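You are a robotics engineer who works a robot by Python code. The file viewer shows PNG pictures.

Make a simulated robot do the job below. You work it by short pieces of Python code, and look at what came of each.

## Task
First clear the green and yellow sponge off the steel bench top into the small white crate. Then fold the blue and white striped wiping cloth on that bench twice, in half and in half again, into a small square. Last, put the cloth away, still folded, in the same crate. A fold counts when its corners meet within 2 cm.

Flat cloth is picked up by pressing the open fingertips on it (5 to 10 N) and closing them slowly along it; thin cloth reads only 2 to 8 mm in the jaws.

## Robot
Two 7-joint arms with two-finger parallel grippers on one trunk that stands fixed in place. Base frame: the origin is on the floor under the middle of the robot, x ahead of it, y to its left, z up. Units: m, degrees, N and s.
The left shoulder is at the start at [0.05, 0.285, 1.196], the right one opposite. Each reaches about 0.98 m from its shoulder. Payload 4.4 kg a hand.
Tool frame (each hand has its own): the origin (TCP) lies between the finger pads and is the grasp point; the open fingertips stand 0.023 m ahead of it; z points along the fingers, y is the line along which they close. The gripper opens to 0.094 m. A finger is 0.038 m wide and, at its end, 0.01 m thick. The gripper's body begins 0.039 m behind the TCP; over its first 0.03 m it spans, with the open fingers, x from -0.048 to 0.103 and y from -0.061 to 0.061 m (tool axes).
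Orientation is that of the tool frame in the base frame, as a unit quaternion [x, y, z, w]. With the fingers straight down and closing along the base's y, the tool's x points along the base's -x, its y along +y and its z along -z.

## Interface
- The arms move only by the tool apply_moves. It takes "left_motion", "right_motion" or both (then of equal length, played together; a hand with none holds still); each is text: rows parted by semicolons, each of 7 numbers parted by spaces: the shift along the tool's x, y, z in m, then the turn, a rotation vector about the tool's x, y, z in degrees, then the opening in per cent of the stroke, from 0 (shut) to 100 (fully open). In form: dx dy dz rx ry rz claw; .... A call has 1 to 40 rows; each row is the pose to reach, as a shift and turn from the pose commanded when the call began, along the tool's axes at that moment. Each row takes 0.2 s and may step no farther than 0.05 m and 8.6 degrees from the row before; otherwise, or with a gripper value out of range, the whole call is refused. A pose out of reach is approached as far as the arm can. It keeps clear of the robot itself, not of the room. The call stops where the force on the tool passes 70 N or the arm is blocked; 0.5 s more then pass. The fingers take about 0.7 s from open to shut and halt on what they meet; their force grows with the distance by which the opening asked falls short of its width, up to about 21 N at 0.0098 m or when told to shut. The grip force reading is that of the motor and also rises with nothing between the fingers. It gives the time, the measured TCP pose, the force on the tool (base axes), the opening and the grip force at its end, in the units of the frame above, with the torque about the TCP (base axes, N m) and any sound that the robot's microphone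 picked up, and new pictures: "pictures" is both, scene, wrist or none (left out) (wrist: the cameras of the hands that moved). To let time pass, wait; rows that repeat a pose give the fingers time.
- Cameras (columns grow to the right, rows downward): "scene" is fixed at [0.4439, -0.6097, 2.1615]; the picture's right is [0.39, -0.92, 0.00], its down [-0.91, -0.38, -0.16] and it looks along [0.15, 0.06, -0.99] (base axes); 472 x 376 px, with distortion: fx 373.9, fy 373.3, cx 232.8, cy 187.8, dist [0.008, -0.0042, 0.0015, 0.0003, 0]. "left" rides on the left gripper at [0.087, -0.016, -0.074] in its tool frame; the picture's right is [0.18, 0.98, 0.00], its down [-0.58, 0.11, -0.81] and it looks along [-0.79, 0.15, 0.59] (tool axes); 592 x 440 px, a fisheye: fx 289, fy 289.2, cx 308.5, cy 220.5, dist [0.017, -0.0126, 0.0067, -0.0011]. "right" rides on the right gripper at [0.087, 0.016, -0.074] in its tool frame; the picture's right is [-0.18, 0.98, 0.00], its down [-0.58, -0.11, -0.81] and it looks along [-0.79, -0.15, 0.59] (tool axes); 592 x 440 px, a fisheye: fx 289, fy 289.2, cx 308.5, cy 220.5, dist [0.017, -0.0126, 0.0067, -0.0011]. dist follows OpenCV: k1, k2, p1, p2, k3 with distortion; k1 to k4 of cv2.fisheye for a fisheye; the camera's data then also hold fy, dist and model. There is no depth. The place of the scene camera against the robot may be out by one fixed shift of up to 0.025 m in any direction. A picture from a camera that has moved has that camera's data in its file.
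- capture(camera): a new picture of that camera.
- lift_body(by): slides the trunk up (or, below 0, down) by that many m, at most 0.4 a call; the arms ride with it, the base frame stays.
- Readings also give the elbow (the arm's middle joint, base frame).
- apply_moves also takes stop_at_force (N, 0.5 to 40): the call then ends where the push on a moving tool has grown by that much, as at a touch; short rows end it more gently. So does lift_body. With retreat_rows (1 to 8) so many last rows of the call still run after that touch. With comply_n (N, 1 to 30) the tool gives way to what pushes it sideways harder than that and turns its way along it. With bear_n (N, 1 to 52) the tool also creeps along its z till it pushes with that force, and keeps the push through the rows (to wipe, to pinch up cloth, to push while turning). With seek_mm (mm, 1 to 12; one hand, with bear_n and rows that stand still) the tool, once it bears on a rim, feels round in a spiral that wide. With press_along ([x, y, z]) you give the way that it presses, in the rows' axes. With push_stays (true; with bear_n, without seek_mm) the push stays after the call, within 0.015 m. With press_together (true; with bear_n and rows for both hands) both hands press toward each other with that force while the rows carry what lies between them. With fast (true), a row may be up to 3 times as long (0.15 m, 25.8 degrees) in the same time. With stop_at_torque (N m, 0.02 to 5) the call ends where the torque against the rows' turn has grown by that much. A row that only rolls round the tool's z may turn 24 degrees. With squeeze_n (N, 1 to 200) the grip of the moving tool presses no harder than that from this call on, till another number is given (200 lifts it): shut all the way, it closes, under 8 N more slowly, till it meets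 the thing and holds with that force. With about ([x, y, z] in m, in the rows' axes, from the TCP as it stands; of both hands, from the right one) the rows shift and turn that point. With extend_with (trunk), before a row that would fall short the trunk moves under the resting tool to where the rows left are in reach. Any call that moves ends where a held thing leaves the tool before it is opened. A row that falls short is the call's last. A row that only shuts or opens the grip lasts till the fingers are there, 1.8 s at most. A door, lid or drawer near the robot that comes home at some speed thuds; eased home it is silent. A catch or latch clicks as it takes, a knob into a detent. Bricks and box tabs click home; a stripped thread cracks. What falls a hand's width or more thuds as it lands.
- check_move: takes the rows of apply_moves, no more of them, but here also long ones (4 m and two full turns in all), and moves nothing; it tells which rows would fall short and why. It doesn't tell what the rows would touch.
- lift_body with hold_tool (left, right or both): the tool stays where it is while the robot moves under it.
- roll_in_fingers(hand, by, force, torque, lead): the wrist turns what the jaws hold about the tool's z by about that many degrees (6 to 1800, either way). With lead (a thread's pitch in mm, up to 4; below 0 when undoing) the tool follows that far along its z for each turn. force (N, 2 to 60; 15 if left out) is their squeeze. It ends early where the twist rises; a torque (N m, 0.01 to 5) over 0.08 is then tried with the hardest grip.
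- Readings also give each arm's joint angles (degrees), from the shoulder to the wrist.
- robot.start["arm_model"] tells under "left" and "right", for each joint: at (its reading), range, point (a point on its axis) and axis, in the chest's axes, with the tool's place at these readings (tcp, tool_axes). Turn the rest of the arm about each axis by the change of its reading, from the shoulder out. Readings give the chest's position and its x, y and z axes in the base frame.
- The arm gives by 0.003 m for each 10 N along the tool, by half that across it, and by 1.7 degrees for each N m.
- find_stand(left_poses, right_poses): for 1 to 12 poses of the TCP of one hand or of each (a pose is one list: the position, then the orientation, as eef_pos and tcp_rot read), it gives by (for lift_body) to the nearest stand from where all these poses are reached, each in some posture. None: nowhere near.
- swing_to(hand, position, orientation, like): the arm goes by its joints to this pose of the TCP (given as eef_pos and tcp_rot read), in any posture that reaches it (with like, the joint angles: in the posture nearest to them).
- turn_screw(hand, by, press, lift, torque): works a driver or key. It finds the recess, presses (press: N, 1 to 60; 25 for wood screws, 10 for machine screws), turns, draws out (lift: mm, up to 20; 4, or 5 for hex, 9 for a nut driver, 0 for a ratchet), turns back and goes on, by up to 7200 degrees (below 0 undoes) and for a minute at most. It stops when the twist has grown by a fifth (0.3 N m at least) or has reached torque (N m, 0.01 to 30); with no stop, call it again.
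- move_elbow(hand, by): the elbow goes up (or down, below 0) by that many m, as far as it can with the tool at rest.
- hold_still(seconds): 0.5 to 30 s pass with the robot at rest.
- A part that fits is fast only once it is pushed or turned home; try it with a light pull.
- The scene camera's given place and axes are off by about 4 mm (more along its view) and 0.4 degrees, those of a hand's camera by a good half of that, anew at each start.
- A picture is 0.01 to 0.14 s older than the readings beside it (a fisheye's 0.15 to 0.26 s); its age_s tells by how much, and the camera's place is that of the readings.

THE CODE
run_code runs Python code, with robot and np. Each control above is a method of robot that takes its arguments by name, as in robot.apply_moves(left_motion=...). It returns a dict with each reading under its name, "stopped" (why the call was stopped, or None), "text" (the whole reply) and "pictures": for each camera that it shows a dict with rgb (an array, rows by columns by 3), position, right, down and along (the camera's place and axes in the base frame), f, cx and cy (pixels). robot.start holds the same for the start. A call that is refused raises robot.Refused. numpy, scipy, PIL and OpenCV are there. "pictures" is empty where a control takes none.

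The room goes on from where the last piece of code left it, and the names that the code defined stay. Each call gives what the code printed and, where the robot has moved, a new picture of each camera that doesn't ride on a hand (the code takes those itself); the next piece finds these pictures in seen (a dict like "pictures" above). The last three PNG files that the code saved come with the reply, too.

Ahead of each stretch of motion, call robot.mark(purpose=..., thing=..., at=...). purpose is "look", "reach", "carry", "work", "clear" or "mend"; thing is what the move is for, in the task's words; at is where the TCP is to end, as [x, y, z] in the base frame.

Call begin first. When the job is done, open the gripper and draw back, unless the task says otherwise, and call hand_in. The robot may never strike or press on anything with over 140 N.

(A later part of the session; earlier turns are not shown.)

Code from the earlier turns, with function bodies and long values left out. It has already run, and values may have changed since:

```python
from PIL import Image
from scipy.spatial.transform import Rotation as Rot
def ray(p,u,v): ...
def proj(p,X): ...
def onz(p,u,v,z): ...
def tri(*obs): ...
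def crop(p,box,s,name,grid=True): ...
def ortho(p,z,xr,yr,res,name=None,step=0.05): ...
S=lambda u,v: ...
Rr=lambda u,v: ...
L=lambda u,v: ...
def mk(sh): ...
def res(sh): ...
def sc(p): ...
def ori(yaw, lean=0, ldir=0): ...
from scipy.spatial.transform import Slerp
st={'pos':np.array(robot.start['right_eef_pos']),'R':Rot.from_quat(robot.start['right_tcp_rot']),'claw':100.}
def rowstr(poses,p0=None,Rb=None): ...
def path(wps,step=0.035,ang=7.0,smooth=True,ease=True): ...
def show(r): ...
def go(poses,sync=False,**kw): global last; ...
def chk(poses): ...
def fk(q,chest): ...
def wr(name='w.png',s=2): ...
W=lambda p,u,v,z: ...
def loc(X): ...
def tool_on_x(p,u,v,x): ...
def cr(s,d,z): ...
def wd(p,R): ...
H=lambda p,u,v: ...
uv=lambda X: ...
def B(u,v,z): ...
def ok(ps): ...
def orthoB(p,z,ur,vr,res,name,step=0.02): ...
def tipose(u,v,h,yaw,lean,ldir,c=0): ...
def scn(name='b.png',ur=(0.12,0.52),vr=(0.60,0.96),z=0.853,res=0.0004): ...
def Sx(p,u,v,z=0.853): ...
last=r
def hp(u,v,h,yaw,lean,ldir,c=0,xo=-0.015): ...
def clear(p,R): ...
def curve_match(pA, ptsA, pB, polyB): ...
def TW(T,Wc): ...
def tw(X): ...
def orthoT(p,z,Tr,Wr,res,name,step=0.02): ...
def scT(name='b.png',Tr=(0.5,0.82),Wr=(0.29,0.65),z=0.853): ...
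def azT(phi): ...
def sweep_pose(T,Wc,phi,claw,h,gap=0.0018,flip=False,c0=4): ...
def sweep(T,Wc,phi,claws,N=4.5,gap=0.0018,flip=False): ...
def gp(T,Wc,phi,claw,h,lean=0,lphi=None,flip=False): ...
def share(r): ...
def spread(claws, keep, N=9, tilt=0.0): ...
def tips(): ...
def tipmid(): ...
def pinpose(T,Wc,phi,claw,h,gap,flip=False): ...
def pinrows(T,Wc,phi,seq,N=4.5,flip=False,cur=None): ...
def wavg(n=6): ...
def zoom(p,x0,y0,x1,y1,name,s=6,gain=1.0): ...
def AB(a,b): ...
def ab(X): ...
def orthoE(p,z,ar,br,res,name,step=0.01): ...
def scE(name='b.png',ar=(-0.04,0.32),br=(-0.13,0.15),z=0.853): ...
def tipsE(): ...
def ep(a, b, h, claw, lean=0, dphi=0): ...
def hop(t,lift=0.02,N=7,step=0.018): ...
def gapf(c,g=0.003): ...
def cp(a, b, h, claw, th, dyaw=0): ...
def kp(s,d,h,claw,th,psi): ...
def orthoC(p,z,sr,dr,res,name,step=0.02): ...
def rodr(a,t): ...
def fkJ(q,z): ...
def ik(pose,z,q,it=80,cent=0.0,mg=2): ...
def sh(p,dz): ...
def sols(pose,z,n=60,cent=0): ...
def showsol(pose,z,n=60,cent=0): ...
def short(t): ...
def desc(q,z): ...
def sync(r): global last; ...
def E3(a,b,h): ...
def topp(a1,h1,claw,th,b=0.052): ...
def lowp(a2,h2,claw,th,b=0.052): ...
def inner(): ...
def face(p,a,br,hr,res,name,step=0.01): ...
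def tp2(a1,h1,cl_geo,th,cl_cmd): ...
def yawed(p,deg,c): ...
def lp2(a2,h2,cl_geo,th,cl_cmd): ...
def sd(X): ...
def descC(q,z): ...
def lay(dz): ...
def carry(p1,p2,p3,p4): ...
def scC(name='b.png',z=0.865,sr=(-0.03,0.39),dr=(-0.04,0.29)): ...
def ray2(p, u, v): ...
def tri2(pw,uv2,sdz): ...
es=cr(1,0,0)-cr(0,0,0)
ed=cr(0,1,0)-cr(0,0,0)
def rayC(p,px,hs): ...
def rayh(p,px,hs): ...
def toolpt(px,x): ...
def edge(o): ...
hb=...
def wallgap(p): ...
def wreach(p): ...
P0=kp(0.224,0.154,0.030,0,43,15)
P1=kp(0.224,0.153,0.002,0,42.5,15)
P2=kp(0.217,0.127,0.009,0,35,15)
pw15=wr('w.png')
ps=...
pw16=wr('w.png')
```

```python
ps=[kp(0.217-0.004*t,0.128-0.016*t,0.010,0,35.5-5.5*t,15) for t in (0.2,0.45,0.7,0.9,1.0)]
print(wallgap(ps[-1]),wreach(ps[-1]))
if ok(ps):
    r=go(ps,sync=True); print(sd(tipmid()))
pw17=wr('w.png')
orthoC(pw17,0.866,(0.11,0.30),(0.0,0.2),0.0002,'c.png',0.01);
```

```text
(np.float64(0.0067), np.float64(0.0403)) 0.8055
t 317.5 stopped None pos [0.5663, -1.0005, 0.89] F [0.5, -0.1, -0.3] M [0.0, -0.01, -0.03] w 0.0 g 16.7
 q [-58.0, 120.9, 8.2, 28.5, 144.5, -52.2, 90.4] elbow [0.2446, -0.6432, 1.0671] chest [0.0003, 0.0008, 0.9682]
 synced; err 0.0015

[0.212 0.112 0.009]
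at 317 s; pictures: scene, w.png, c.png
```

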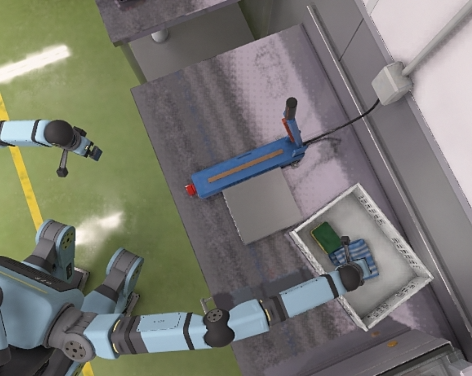

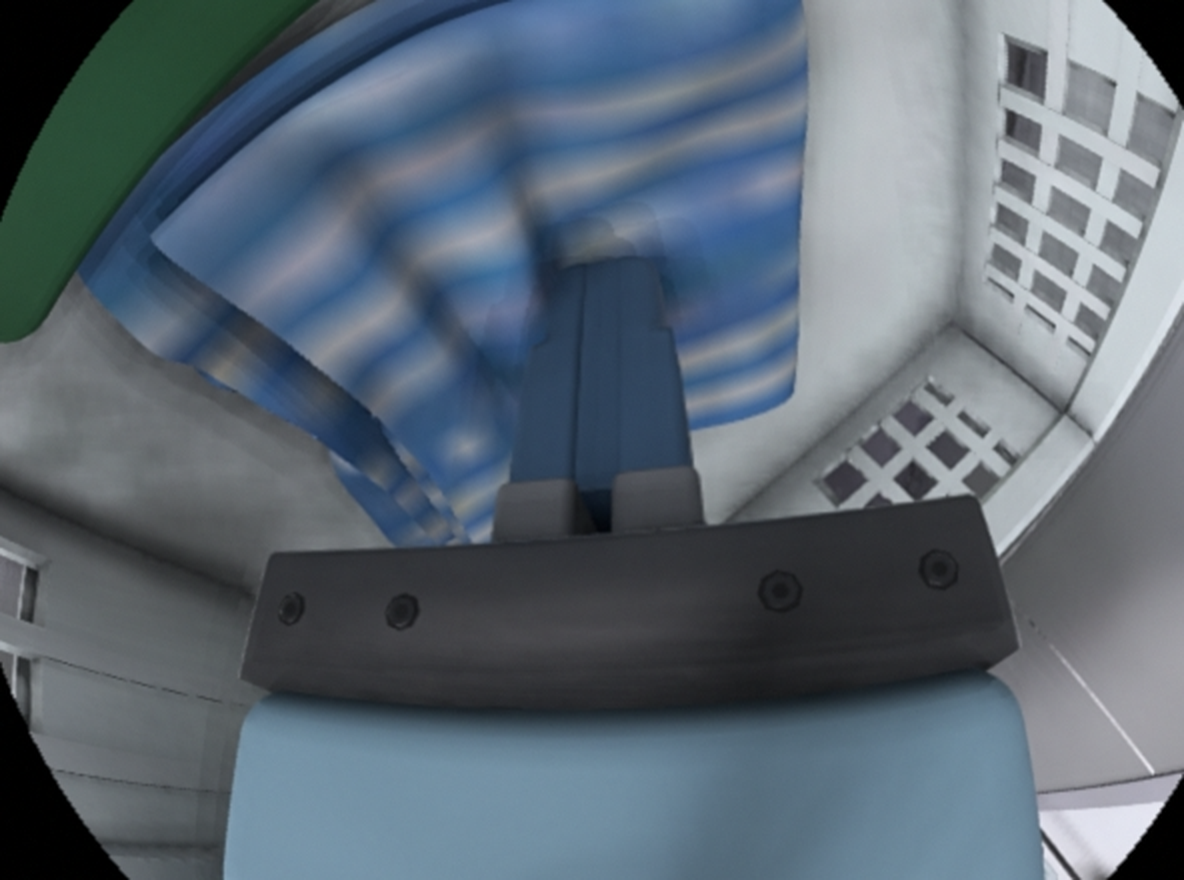

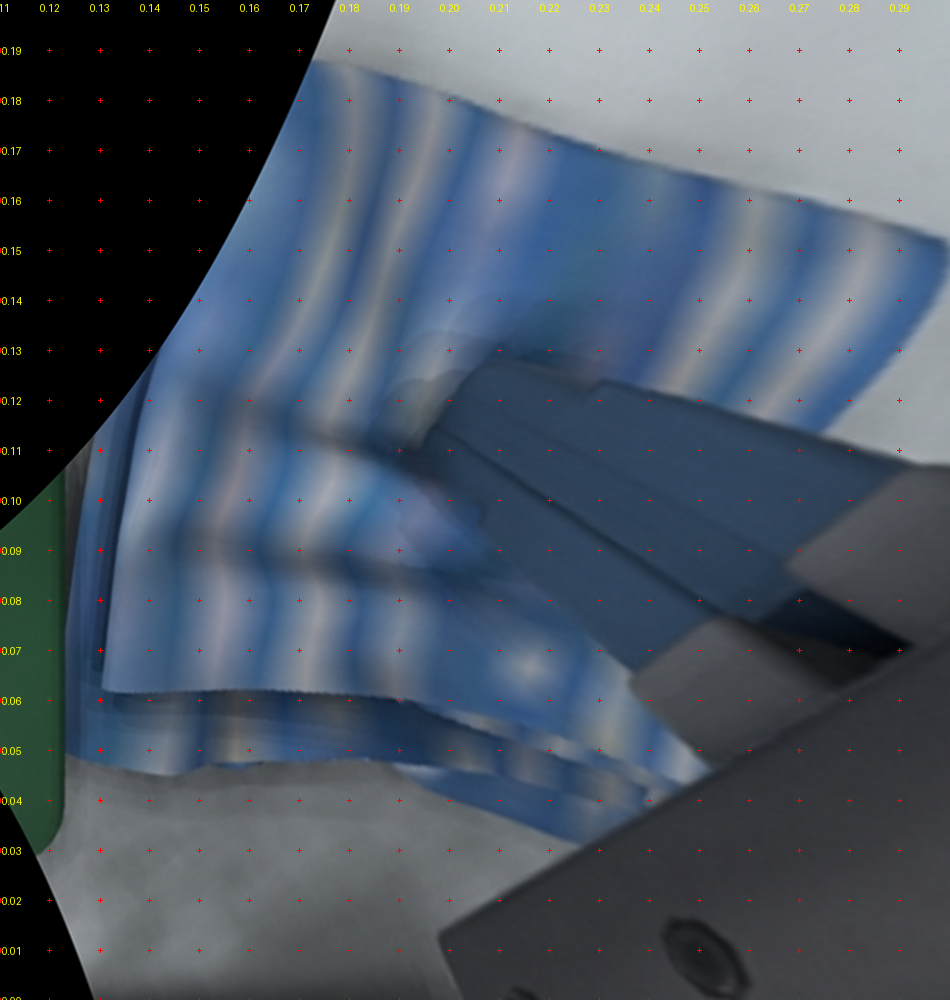

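```python
Rc=st['R'].inv(); camoff=Rc.apply(np.array(pw17['position'])-st['pos']); cax={k:Rc.apply(pw17[k]) for k in ('right','down','along')}
def camat(p):
    q=dict(pw17); q['position']=p[0]+p[1].apply(camoff)
    for k in cax: q[k]=p[1].apply(cax[k])
    return q
for pose in [(0.215,0.115,0.04,31),(0.22,0.12,0.05,33),(0.22,0.13,0.04,37),(0.225,0.14,0.04,40),(0.22,0.115,0.06,32)]:
    p=kp(pose[0],pose[1],pose[2],0,pose[3],15); print(pose,(proj(camat(p),np.array([cr(0.242,0.026,0.862),cr(0.255,0.043,0.868)]))*2).round().tolist(),wreach(p))
```

```text
(0.215, 0.115, 0.04, 31) [[374.0, 495.0], [441.0, 490.0]] 0.809
(0.22, 0.12, 0.05, 33) [[345.0, 487.0], [410.0, 480.0]] 0.8109
(0.22, 0.13, 0.04, 37) [[332.0, 546.0], [399.0, 536.0]] 0.8077
(0.225, 0.14, 0.04, 40) [[303.0, 578.0], [370.0, 565.0]] 0.8108
(0.22, 0.115, 0.06, 32) [[350.0, 453.0], [413.0, 448.0]] 0.8105
at 317 s; pictures: none, as the robot has not moved
```

```python
ps=path([kp(0.212,0.111,0.024,0,30,15),kp(0.22,0.118,0.052,0,32.5,15)],step=0.012,ang=4)
if ok(ps):
    r=go(ps,sync=True); print(sd(tipmid()))
pw18=wavg(); Image.fromarray(pw18['rgb']).resize((1184,880),Image.LANCZOS).save('w.png'); print(sd(pw18['position']))
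orthoC(pw18,0.866,(0.16,0.29),(0.0,0.11),0.00013,'c.png',0.01); pS=scC('b.png',z=0.872,sr=(0.0,0.34),dr=(-0.02,0.24))
```

```text
t 318.9 stopped None pos [0.5678, -1.0116, 0.9329] F [0.1, 0.5, 0.0] M [-0.04, -0.03, -0.02] w 0.0 g 16.4
 q [-59.1, 121.9, 10.9, 21.7, 145.2, -56.2, 87.2] elbow [0.2548, -0.6397, 1.0679] chest [0.0002, 0.0009, 0.9682]
 synced; err 0.0017

[0.221 0.119 0.052]
[0.127 0.105 0.145]
at 319 s; pictures: scene, w.png, c.png, b.png
```

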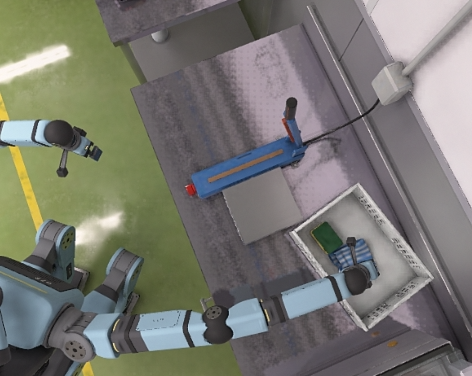

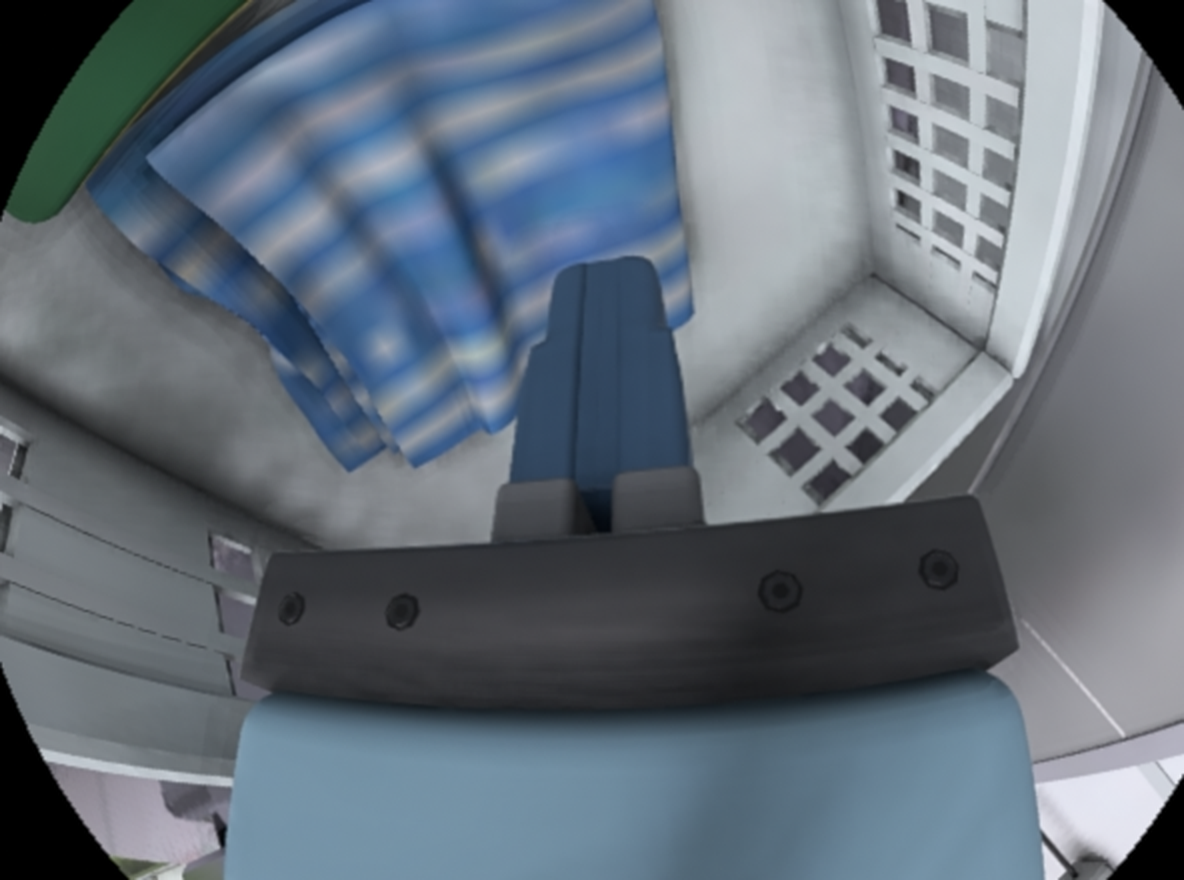

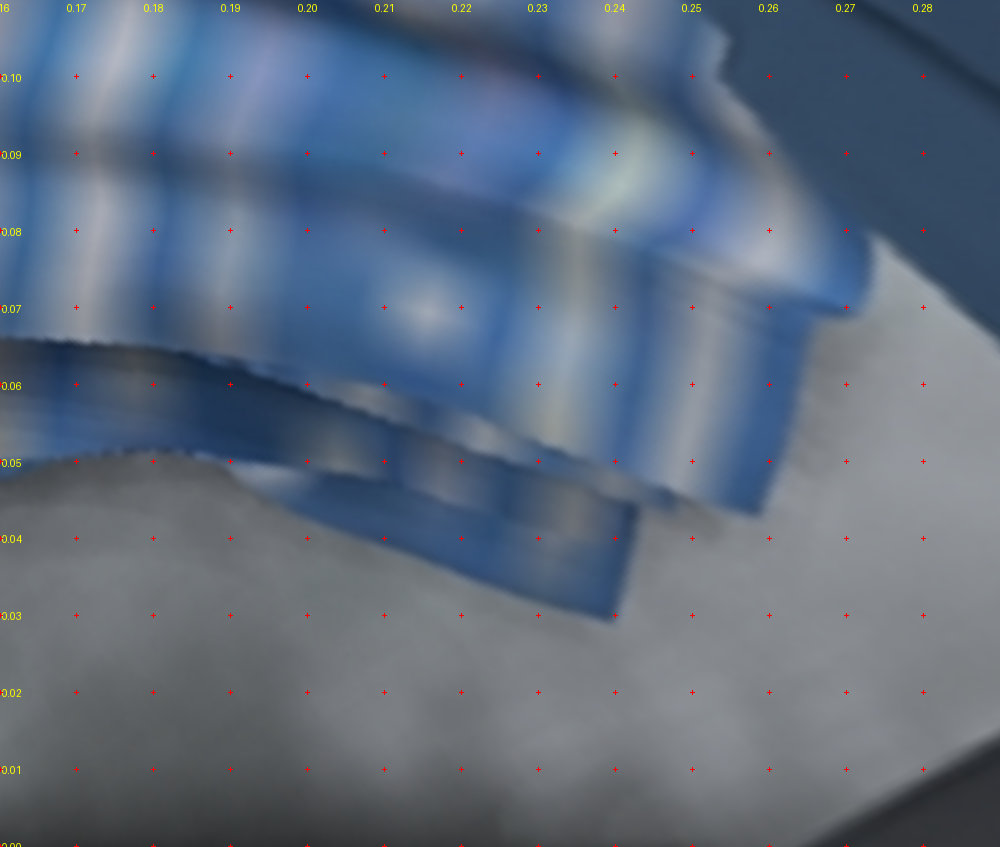

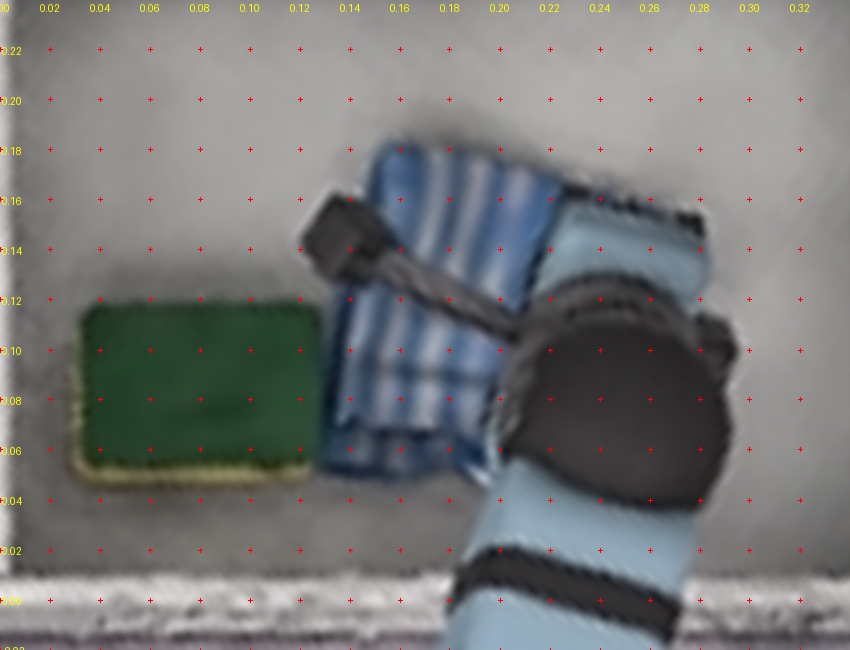

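```python
def stroke(s0,d0,s1,d1,h,th0,th1,psi):
    a=path([kp(s0-0.003,d0-0.006,0.032,0,th0-1.5,psi),kp(s0,d0,0.019,0,th0,psi),kp(s0,d0,h,0,th0,psi)],step=0.009,ang=4)
    b=[kp(s0+(s1-s0)*t,d0+(d1-d0)*t,h,0,th0+(th1-th0)*t,psi) for t in (0.08,0.27,0.5,0.73,0.92,1.0)]
    return a,b
for s0,psi in [(0.24,22),(0.236,20),(0.232,18),(0.228,17)]:
    a,b=stroke(s0,0.142,s0-0.011,0.124,0.0105,40,34.5,psi)
    print(s0,[(wallgap(p)[0],wreach(p)) for p in (a[-1],b[-1])],short(chk(a+b)))
```

```text
0.24 [(np.float64(0.0142), np.float64(0.8151)), (np.float64(0.0084), np.float64(0.809))] every row is in reach
0.236 [(np.float64(0.0134), np.float64(0.8137)), (np.float64(0.0078), np.float64(0.8076))] every row is in reach
0.232 [(np.float64(0.0127), np.float64(0.8124)), (np.float64(0.0073), np.float64(0.8063))] every row is in reach
0.228 [(np.float64(0.0124), np.float64(0.8111)), (np.float64(0.0071), np.float64(0.8049))] every row is in reach
at 319 s; pictures: scene
```

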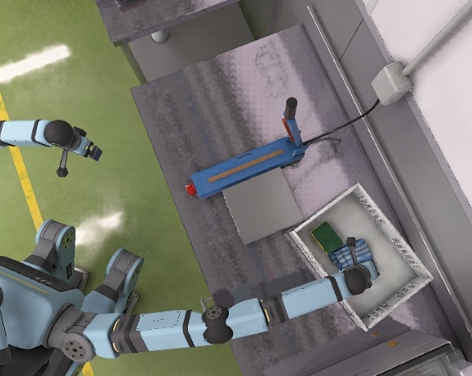

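```python
a,b=stroke(0.237,0.142,0.225,0.124,0.0108,40.5,34.5,21)
robot.mark(purpose='mend',thing='folded wiping cloth',at=list(map(float,b[-1][0])))
if ok(a+b):
    go(a,sync=True); print(sd(tipmid()))
    go(b,sync=True); print(sd(tipmid()))
    pw19=wr('w.png'); orthoC(pw19,0.866,(0.11,0.30),(0.0,0.2),0.0002,'d.png',0.01)
    ps=path([kp(0.224,0.122,0.026,0,34,20),kp(0.22,0.116,0.054,0,32,15)],step=0.012,ang=4)
    if ok(ps): go(ps,sync=True); print(sd(tipmid()))
pw20=wavg(); Image.fromarray(pw20['rgb']).resize((1184,880),Image.LANCZOS).save('w.png'); print(sd(pw20['position']))
orthoC(pw20,0.866,(0.16,0.29),(0.0,0.11),0.00013,'c.png',0.01);
```

```text
t 320.7 stopped None pos [0.5777, -1.0334, 0.89] F [-0.1, 0.2, 0.1] M [0.02, 0.03, -0.02] w 0.0 g 16.7
 q [-65.4, 121.3, 11.3, 22.6, 144.5, -42.8, 95.2] elbow [0.2601, -0.6407, 1.0443] chest [0.0002, 0.001, 0.9682]
 synced; err 0.0012

[0.236 0.141 0.012]
t 322.4 stopped None pos [0.5716, -1.0162, 0.8908] F [-0.2, 0.7, -0.6] M [-0.01, -0.01, 0.0] w 0.0 g 16.9
 q [-61.2, 121.3, 9.4, 26.0, 142.7, -48.6, 96.7] elbow [0.2531, -0.643, 1.0596] chest [0.0005, 0.0008, 0.9682]
 synced; err 0.0016

[0.224 0.125 0.011]
t 323.9 stopped None pos [0.5638, -1.01, 0.9334] F [-0.4, 0.2, -0.3] M [0.01, 0.02, 0.02] w 0.0 g 16.4
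 q [-56.6, 121.0, 11.3, 24.4, 141.9, -55.4, 88.6] elbow [0.2474, -0.6446, 1.0743] chest [0.0002, 0.0008, 0.9682]
 synced; err 0.0021

[0.221 0.115 0.053]
[0.128 0.1   0.145]
at 324 s; pictures: scene, d.png, w.png, c.png
```

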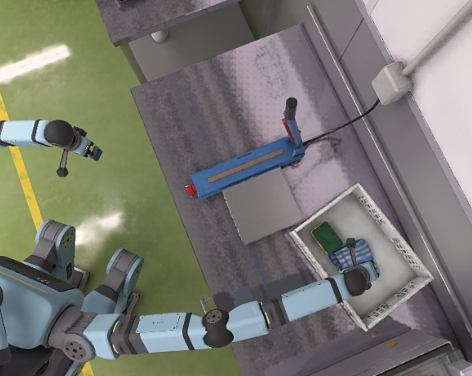

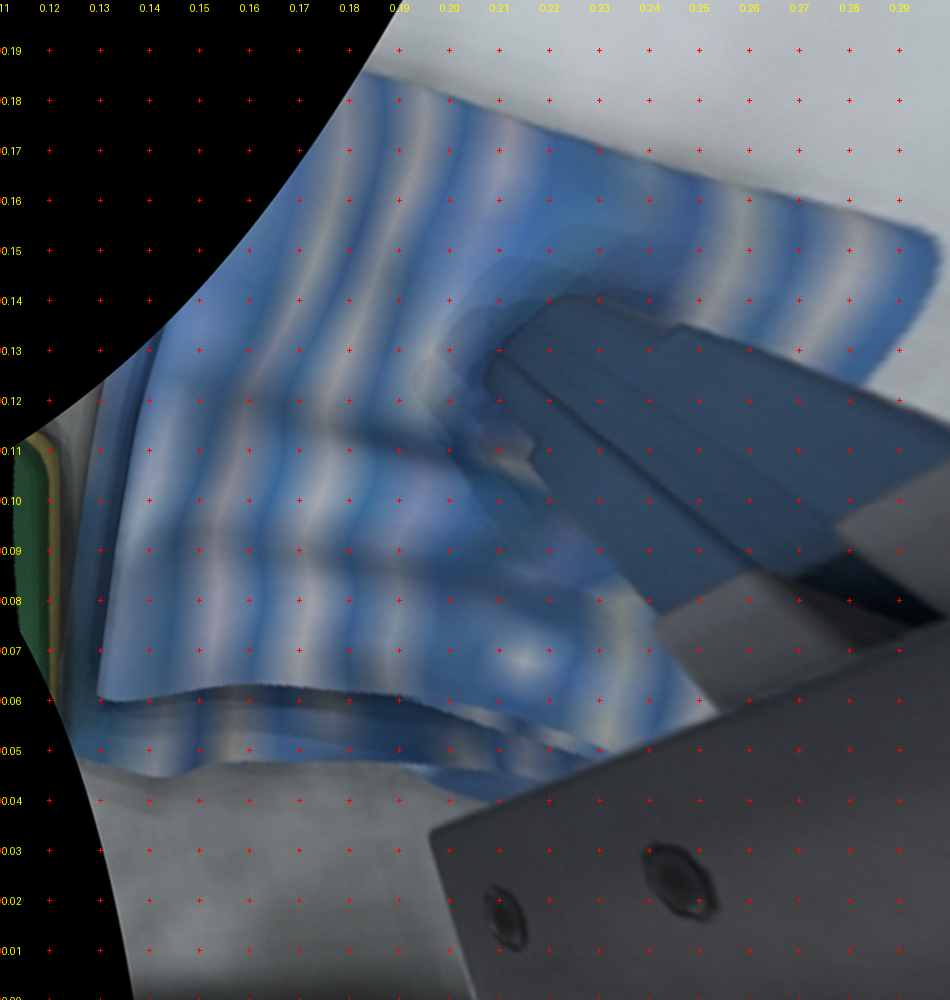

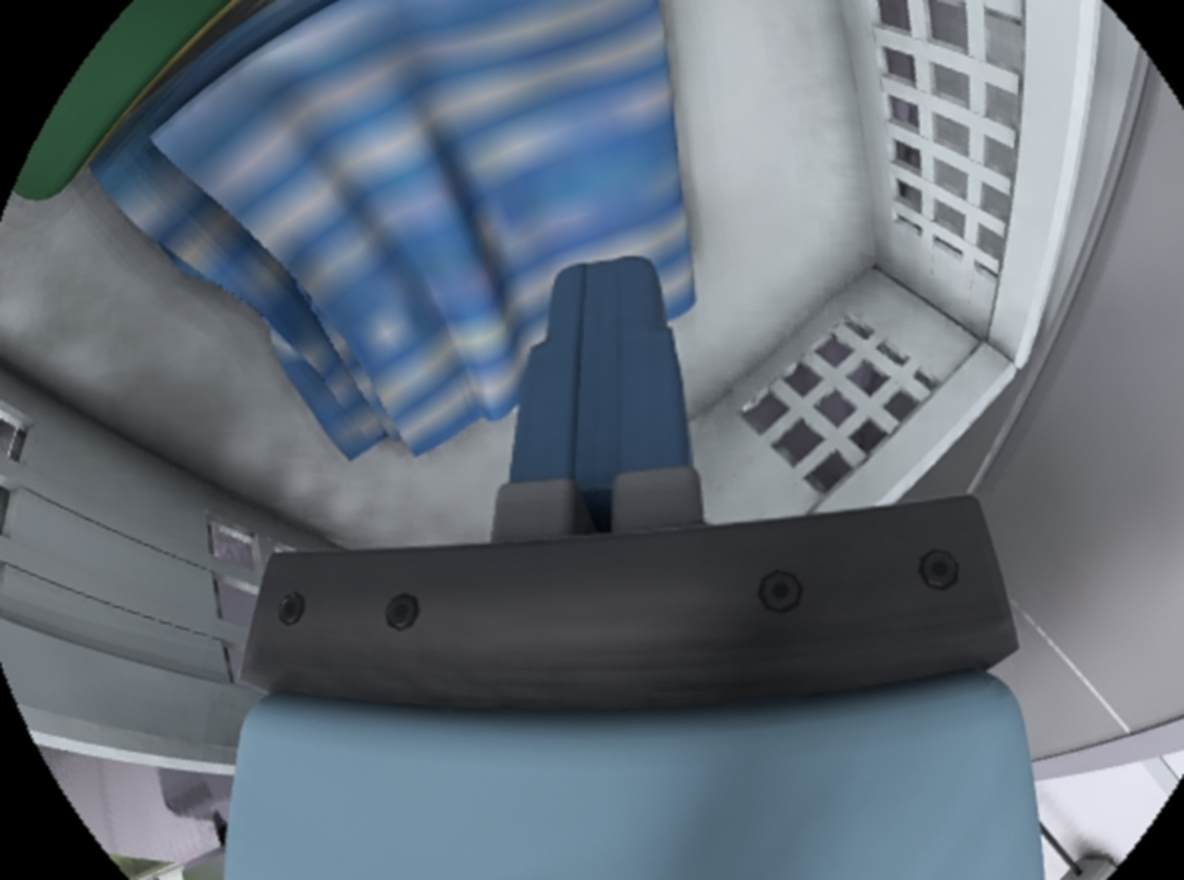

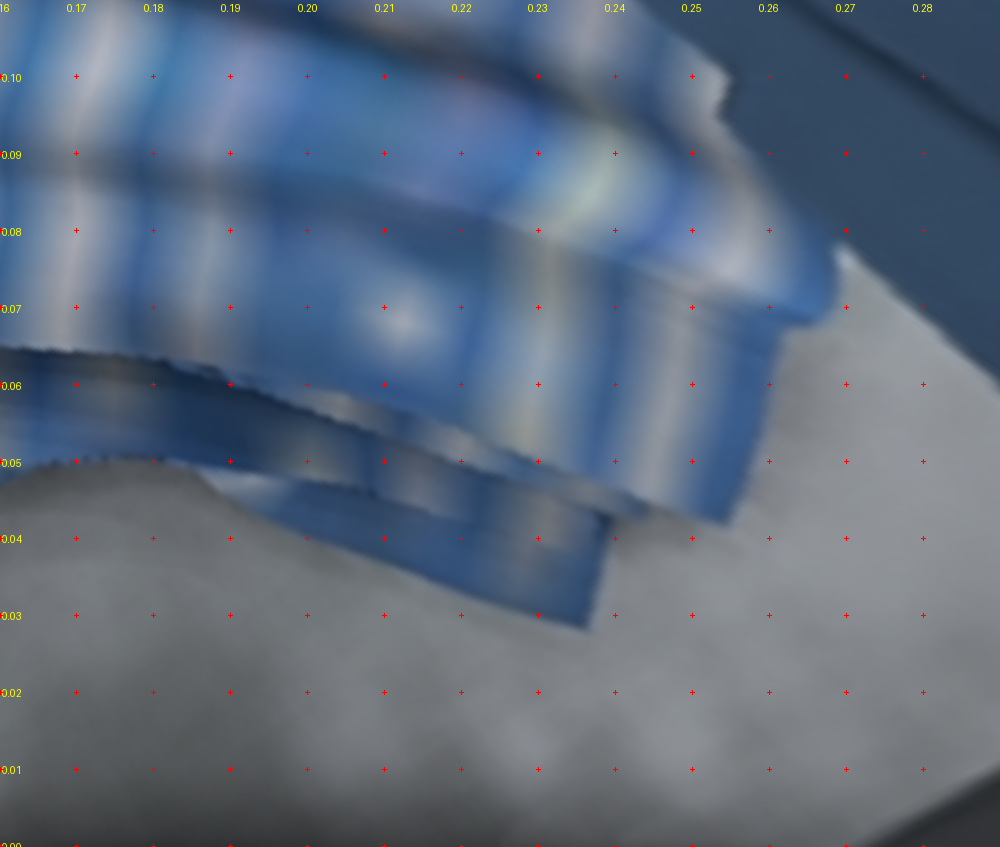

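```python
a,b=stroke(0.226,0.161,0.218,0.141,0.0085,45,39.5,20)
print([(wallgap(p),wreach(p)) for p in (a[-3],a[-1],b[-1])])
robot.mark(purpose='mend',thing='folded wiping cloth',at=list(map(float,b[-1][0])))
if ok(a+b):
    go(a,sync=True); print(sd(tipmid()))
    go(b,sync=True); print(sd(tipmid()))
    pw21=wr('w.png'); orthoC(pw21,0.866,(0.11,0.30),(0.0,0.2),0.0002,'d.png',0.01)
```

```text
[((np.float64(0.0264), np.float64(0.0309)), np.float64(0.8156)), ((np.float64(0.0215), np.float64(0.0177)), np.float64(0.8148)), ((np.float64(0.013), np.float64(0.0256)), np.float64(0.8069))]
right hand would fall short: row 9 (row 9: joint 1 at its end (1 is at the shoulder); short by 0.006 m and 0.0 degrees; another posture of the arm reaches the last pose; with extend_with the robot looks for a place from which the rows are in reach)
at 324 s; pictures: scene
```

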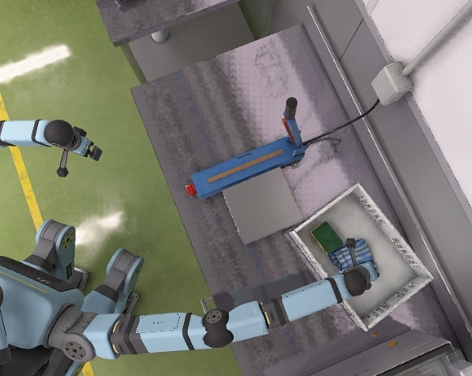

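```python
for s0,d0,th in [(0.224,0.160,45.5),(0.222,0.159,45.5),(0.22,0.158,45)]:
    a,b=stroke(s0,d0,s0-0.007,d0-0.020,0.0085,th,th-6,20)
    if ok(a+b):
        print(s0,d0)
        go(a,sync=True); print(sd(tipmid()))
        go(b,sync=True); print(sd(tipmid()))
        pw21=wr('w.png'); orthoC(pw21,0.866,(0.11,0.30),(0.0,0.2),0.0002,'d.png',0.01)
        break
```

```text
0.224 0.16
t 326.2 stopped None pos [0.5984, -1.0308, 0.8863] F [0.6, -1.1, -0.4] M [-0.03, 0.0, 0.0] w 0.0 g 17.0
 q [-67.0, 124.3, 1.4, 23.0, 157.4, -35.7, 92.9] elbow [0.2769, -0.6316, 1.0449] chest [0.0003, -0.0004, 0.9688]
 synced; err 0.0012

[0.223 0.159 0.009]
t 327.8 stopped None pos [0.588, -1.018, 0.8869] F [0.3, 0.5, -0.1] M [-0.01, 0.0, 0.0] w 0.0 g 16.9
 q [-61.8, 122.8, 4.9, 27.3, 147.6, -41.2, 96.3] elbow [0.2609, -0.6395, 1.059] chest [-0.0018, -0.0007, 0.9668]
 synced; err 0.0019

[0.217 0.142 0.008]
at 328 s; pictures: scene, w.png, d.png
```

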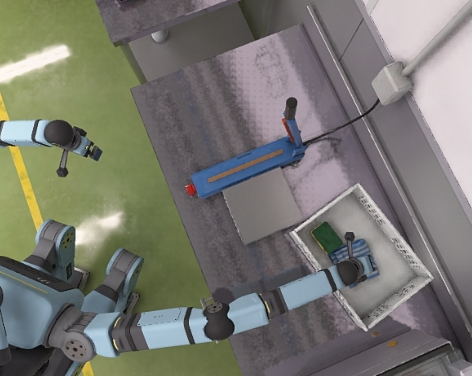

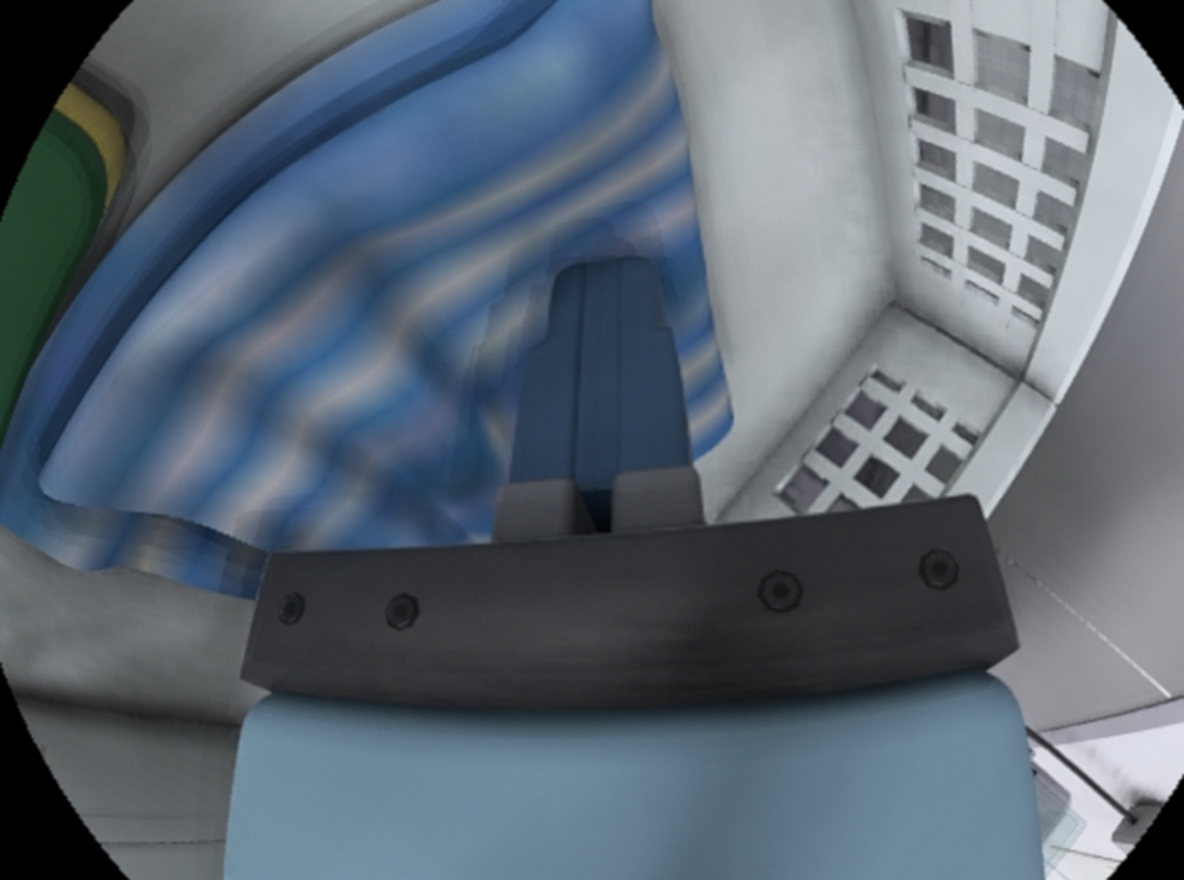

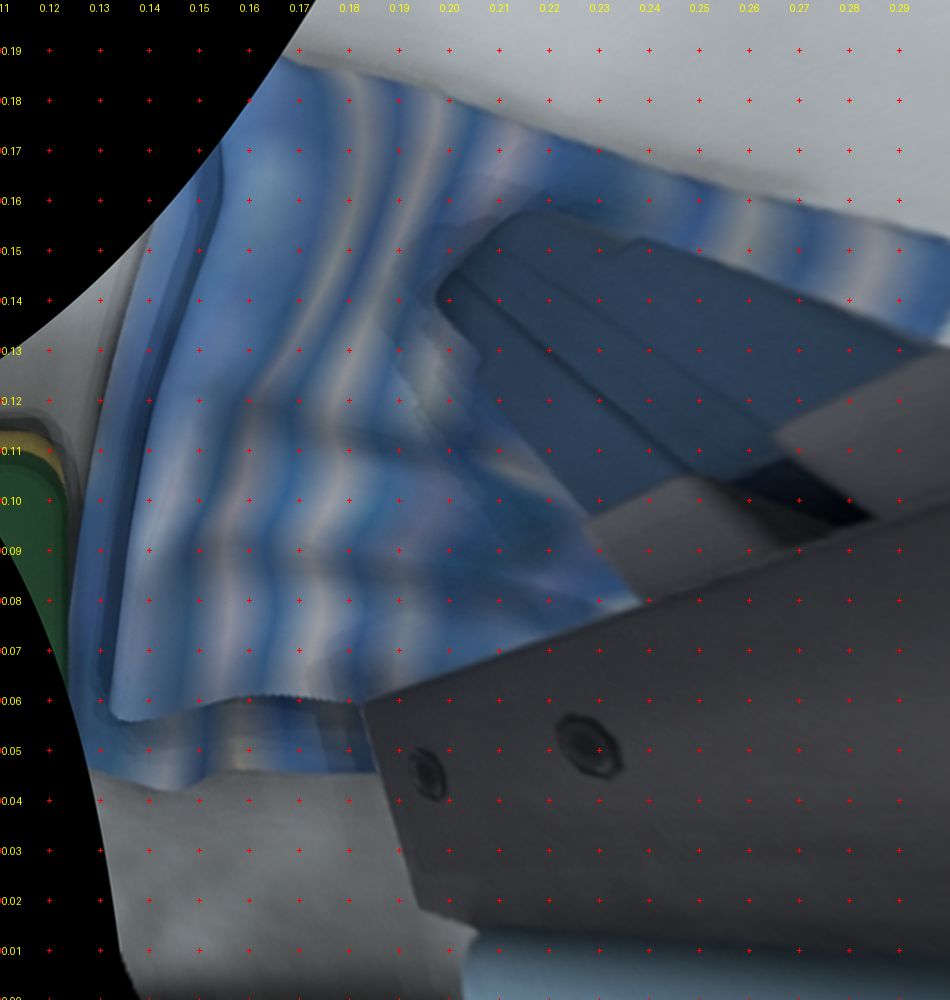

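```python
def Rss(th,sg,psi=0):
    R=kp(0.2,0.1,0,0,th,psi)[1]
    ax=Rot.from_euler('z',-psi,degrees=True).apply(ed)
    Ra=Rot.from_rotvec(ax*np.radians(sg))*R
    if Ra.apply([0,0,1])@es<R.apply([0,0,1])@es-1e-9: Ra=Rot.from_rotvec(-ax*np.radians(sg))*R
    return Ra
def pinp(s,d,h,claw,th,sg,psi=0):
    # (s,d,h): inner left corner of the near fingertip
    R=Rss(th,sg,psi); w=0.0933*claw/100
    return (cr(s,d,0.861+h)-R.apply([0.0175,-w/2,0.023]),R,claw)
def farc(p): return sd(p[0]+p[1].apply([0.0175,0.0933*p[2]/200,0.023]))
def camc(p): return sd(p[0]+p[1].apply([0.087,0.016,-0.074]))
for s,th,sg in [(0.215,8,27),(0.215,9,25),(0.21,7,28),(0.205,7,26),(0.22,9,28),(0.215,10,24)]:
    Pa=pinp(s,0.042,0.03,74,th+3,sg); Pb=pinp(s,0.042,0.002,74,th,sg); Pc=pinp(s,0.042,0.002,54,th,sg)
    mid=kp(0.22,0.11,0.045,30,29,12)
    print((s,th,sg),'far',farc(Pb),farc(Pc),'cam',camc(Pb),'wall',wallgap(Pa)[0],wallgap(Pc)[0],'reach',wreach(Pa),wreach(Pb),short(chk([kp(0.217,0.138,0.03,0,39,20),mid,Pa,Pb,Pc])))
```

```text
(0.215, 8, 27) far [0.211 0.11  0.011] [0.212 0.092 0.008] cam [0.106 0.078 0.062] wall 0.0148 0.0053 reach 0.8096 0.8158 every row is in reach
(0.215, 9, 25) far [0.21  0.11  0.012] [0.212 0.092 0.009] cam [0.108 0.077 0.067] wall 0.0138 0.0038 reach 0.8089 0.8151 every row is in reach
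(0.21, 7, 28) far [0.206 0.11  0.009] [0.207 0.092 0.007] cam [0.1  0.08 0.06] wall 0.016 0.0071 reach 0.8098 0.8161 every row is in reach
(0.205, 7, 26) far [0.201 0.11  0.01 ] [0.202 0.092 0.008] cam [0.098 0.08  0.064] wall 0.0164 0.0074 reach 0.8105 0.8167 every row is in reach
(0.22, 9, 28) far [0.215 0.11  0.012] [0.216 0.092 0.009] cam [0.11  0.077 0.061] wall 0.0132 0.0035 reach 0.807 0.8133 every row is in reach
(0.215, 10, 24) far [0.21  0.11  0.013] [0.211 0.092 0.01 ] cam [0.109 0.075 0.069] wall 0.0126 0.0024 reach 0.8071 0.8132 every row is in reach
at 328 s; pictures: scene
```

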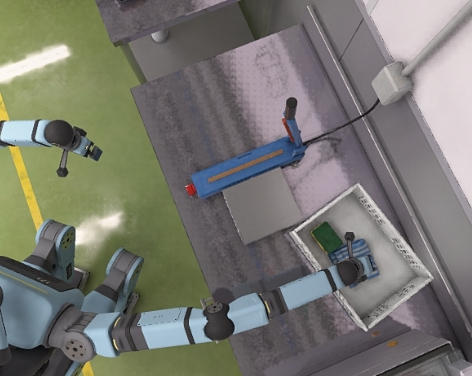

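```python
TH,SG,SP=7.5,28,0.213
Pa=pinp(SP,0.044,0.016,74,TH+0.5,SG)
wps=[kp(0.217,0.138,0.028,0,39,20),(kp(0.224,0.105,0.052,35,25,10)[0],Slerp([0,1],Rot.concatenate([kp(0,0,0,0,39,20)[1],Pa[1]]))(0.5),38),pinp(SP,0.046,0.032,72,TH+3,SG-2),Pa]
ps=path(wps,step=0.016,ang=6)
print(len(ps),min(wallgap(p)[0] for p in ps),max(wreach(p) for p in ps),min(camc(p)[2] for p in ps))
robot.mark(purpose='mend',thing='folded wiping cloth',at=list(map(float,pinp(SP,0.044,0.002,54,TH,SG)[0])))
def pinfo():
    R=Rot.from_quat(last['right_tcp_rot']); p=np.array(last['right_eef_pos']); w=last['right_width']
    print('  near',sd(p+R.apply([0.0175,-w/2,0.023])),'far',sd(p+R.apply([0.0175,w/2,0.023])),'wall',wallgap((p,R,0))[0])
if ok(ps+[pinp(SP,0.044,0.002,74,TH,SG),pinp(SP,0.044,0.002,50,TH,SG)]):
    go(ps,sync=True); pinfo()
pw22=wavg(); im=Image.fromarray(pw22['rgb']).resize((1184,880),Image.LANCZOS); im.save('w.png'); print(sd(pw22['position']))
orthoC(pw22,0.863,(0.15,0.29),(0.0,0.13),0.00014,'c.png',0.01);
```

```text
11 0.0134 0.8172 0.074
t 330.4 stopped None pos [0.5414, -0.9913, 0.9104] F [-0.2, -0.2, 0.7] M [0.02, 0.01, 0.01] w 0.0688 g 0.0
 q [-66.4, 127.9, 3.7, 18.6, 132.7, -72.3, 76.7] elbow [0.2947, -0.6153, 1.0541] chest [-0.0004, 0.0003, 0.9688]
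 synced; err 0.0018

  near [0.211 0.043 0.017] far [0.207 0.112 0.025] wall 0.0183
[0.103 0.079 0.076]
at 330 s; pictures: scene, w.png, c.png
```

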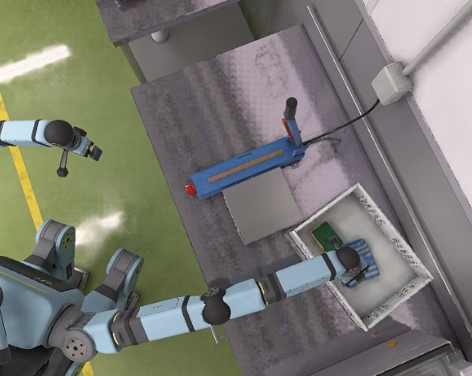

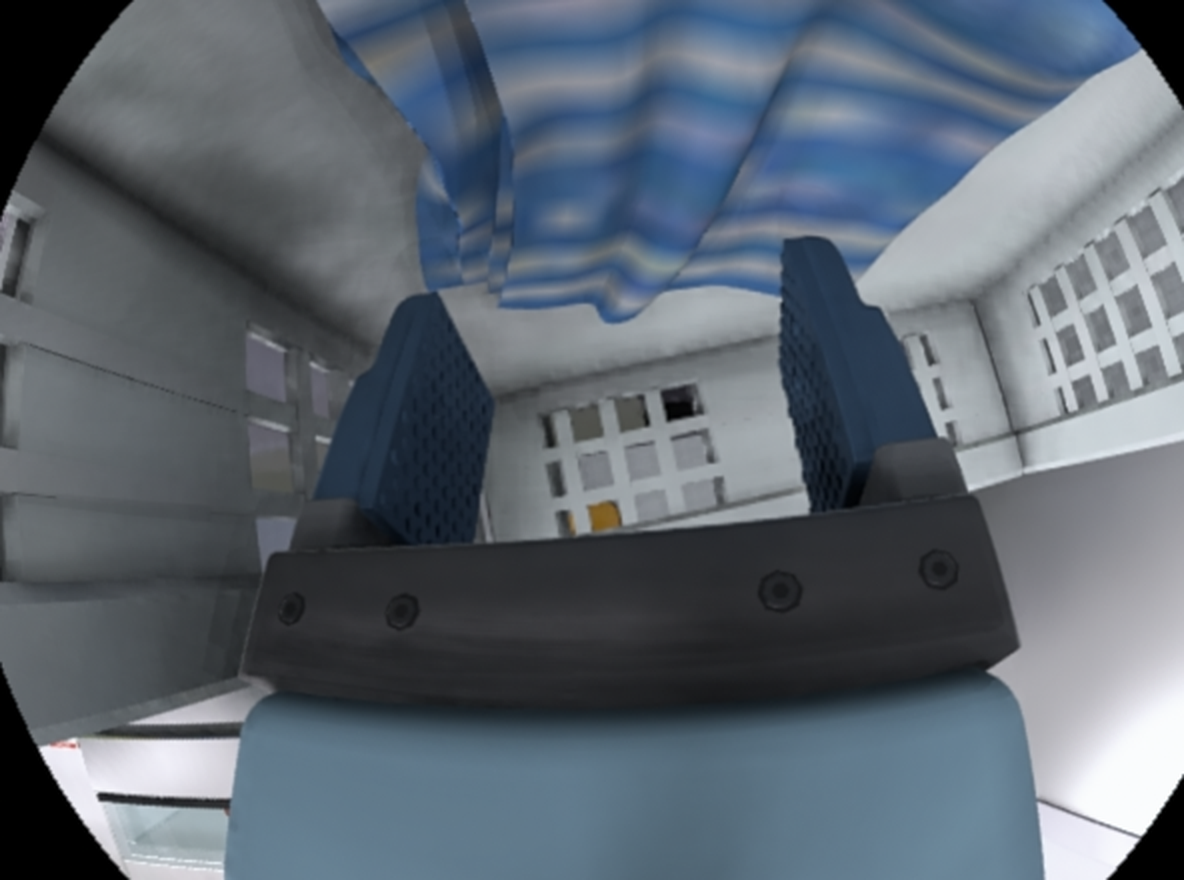

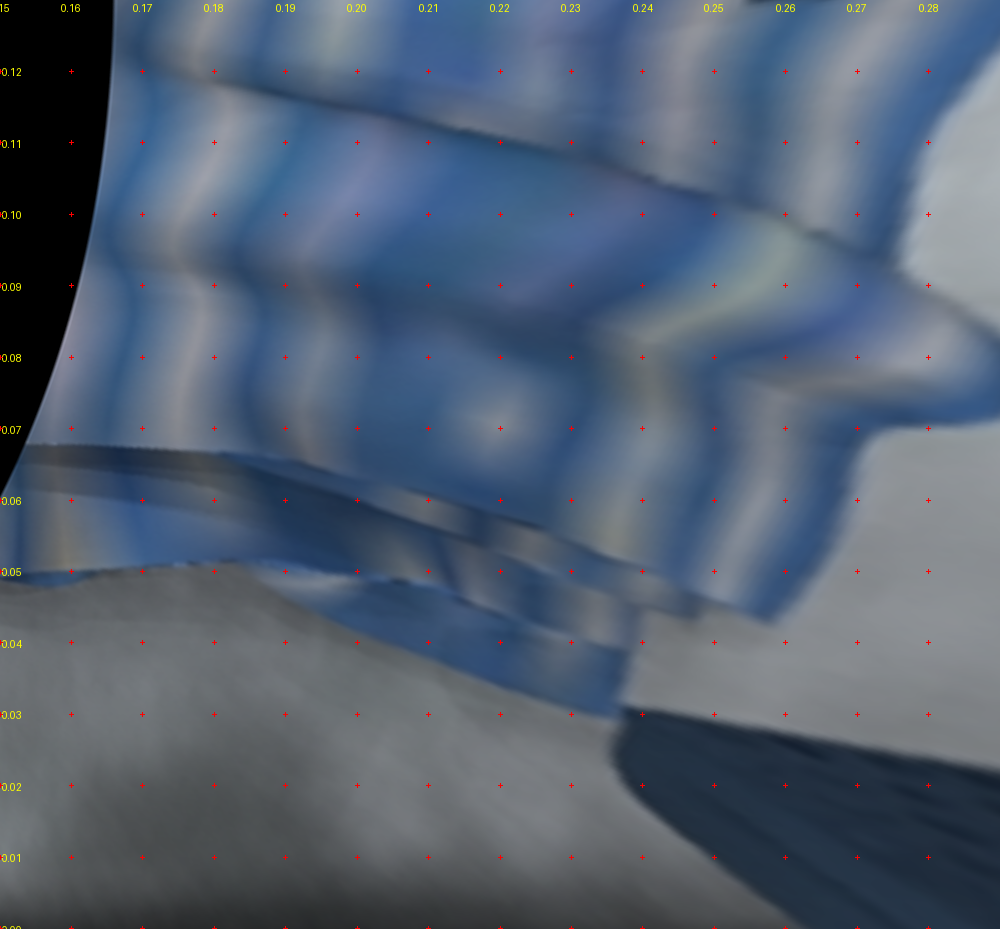

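```python
Pb=pinp(0.213,0.048,0.0035,70.5,8.5,30)
ps=path([Pb],step=0.006)
cl=[70.5,70.5,70.5,66.5,62.5,58.5,54.5,51,51]; ths=[8.5,8.5,8.3,7.7,7.1,6.5,5.9,5.4,5.4]
ps2=[pinp(0.213,0.048,0.002,c,t,30) for c,t in zip(cl,ths)]
print([wreach(p) for p in ps2],wallgap(ps2[-1]),camc(ps2[-1]),[farc(p).tolist() for p in (ps2[0],ps2[-1])])
if ok(ps+ps2):
    go(ps,sync=True); pinfo()
    r=go(ps2[:3],bear_n=4,press_along=list(map(float,st['R'].inv().apply([0,0,-1.0]))),sync=True); pinfo()
pw23=wr('w.png')
```

```text
[np.float64(0.8143), np.float64(0.8143), np.float64(0.8149), np.float64(0.815), np.float64(0.8151), np.float64(0.8153), np.float64(0.8154), np.float64(0.8154), np.float64(0.8154)] (np.float64(0.0145), np.float64(0.052)) [0.103 0.078 0.054] [[0.208, 0.113, 0.01], [0.211, 0.095, 0.006]]
t 331.9 stopped None pos [0.5428, -0.992, 0.896] F [-0.4, -0.7, -0.3] M [-0.02, -0.02, 0.0] w 0.0664 g 0.0
 q [-66.5, 128.1, 2.5, 21.0, 131.0, -69.5, 79.3] elbow [0.2975, -0.6174, 1.0545] chest [-0.0002, 0.0001, 0.9688]
 synced; err 0.0017

  near [0.212 0.046 0.002] far [0.208 0.112 0.011] wall 0.0165
t 332.6 stopped None pos [0.5421, -0.9921, 0.8938] F [0.0, 0.2, 1.3] M [0.01, 0.06, 0.04] w 0.0664 g 0.1
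 q [-65.9, 127.9, 2.3, 22.1, 130.6, -68.7, 79.4] elbow [0.2939, -0.6154, 1.0566] chest [-0.0003, 0.0002, 0.9688]
 synced; err 0.0026

  near [0.213 0.046 0.   ] far [0.208 0.112 0.009] wall 0.0148
at 333 s; pictures: scene, w.png
```

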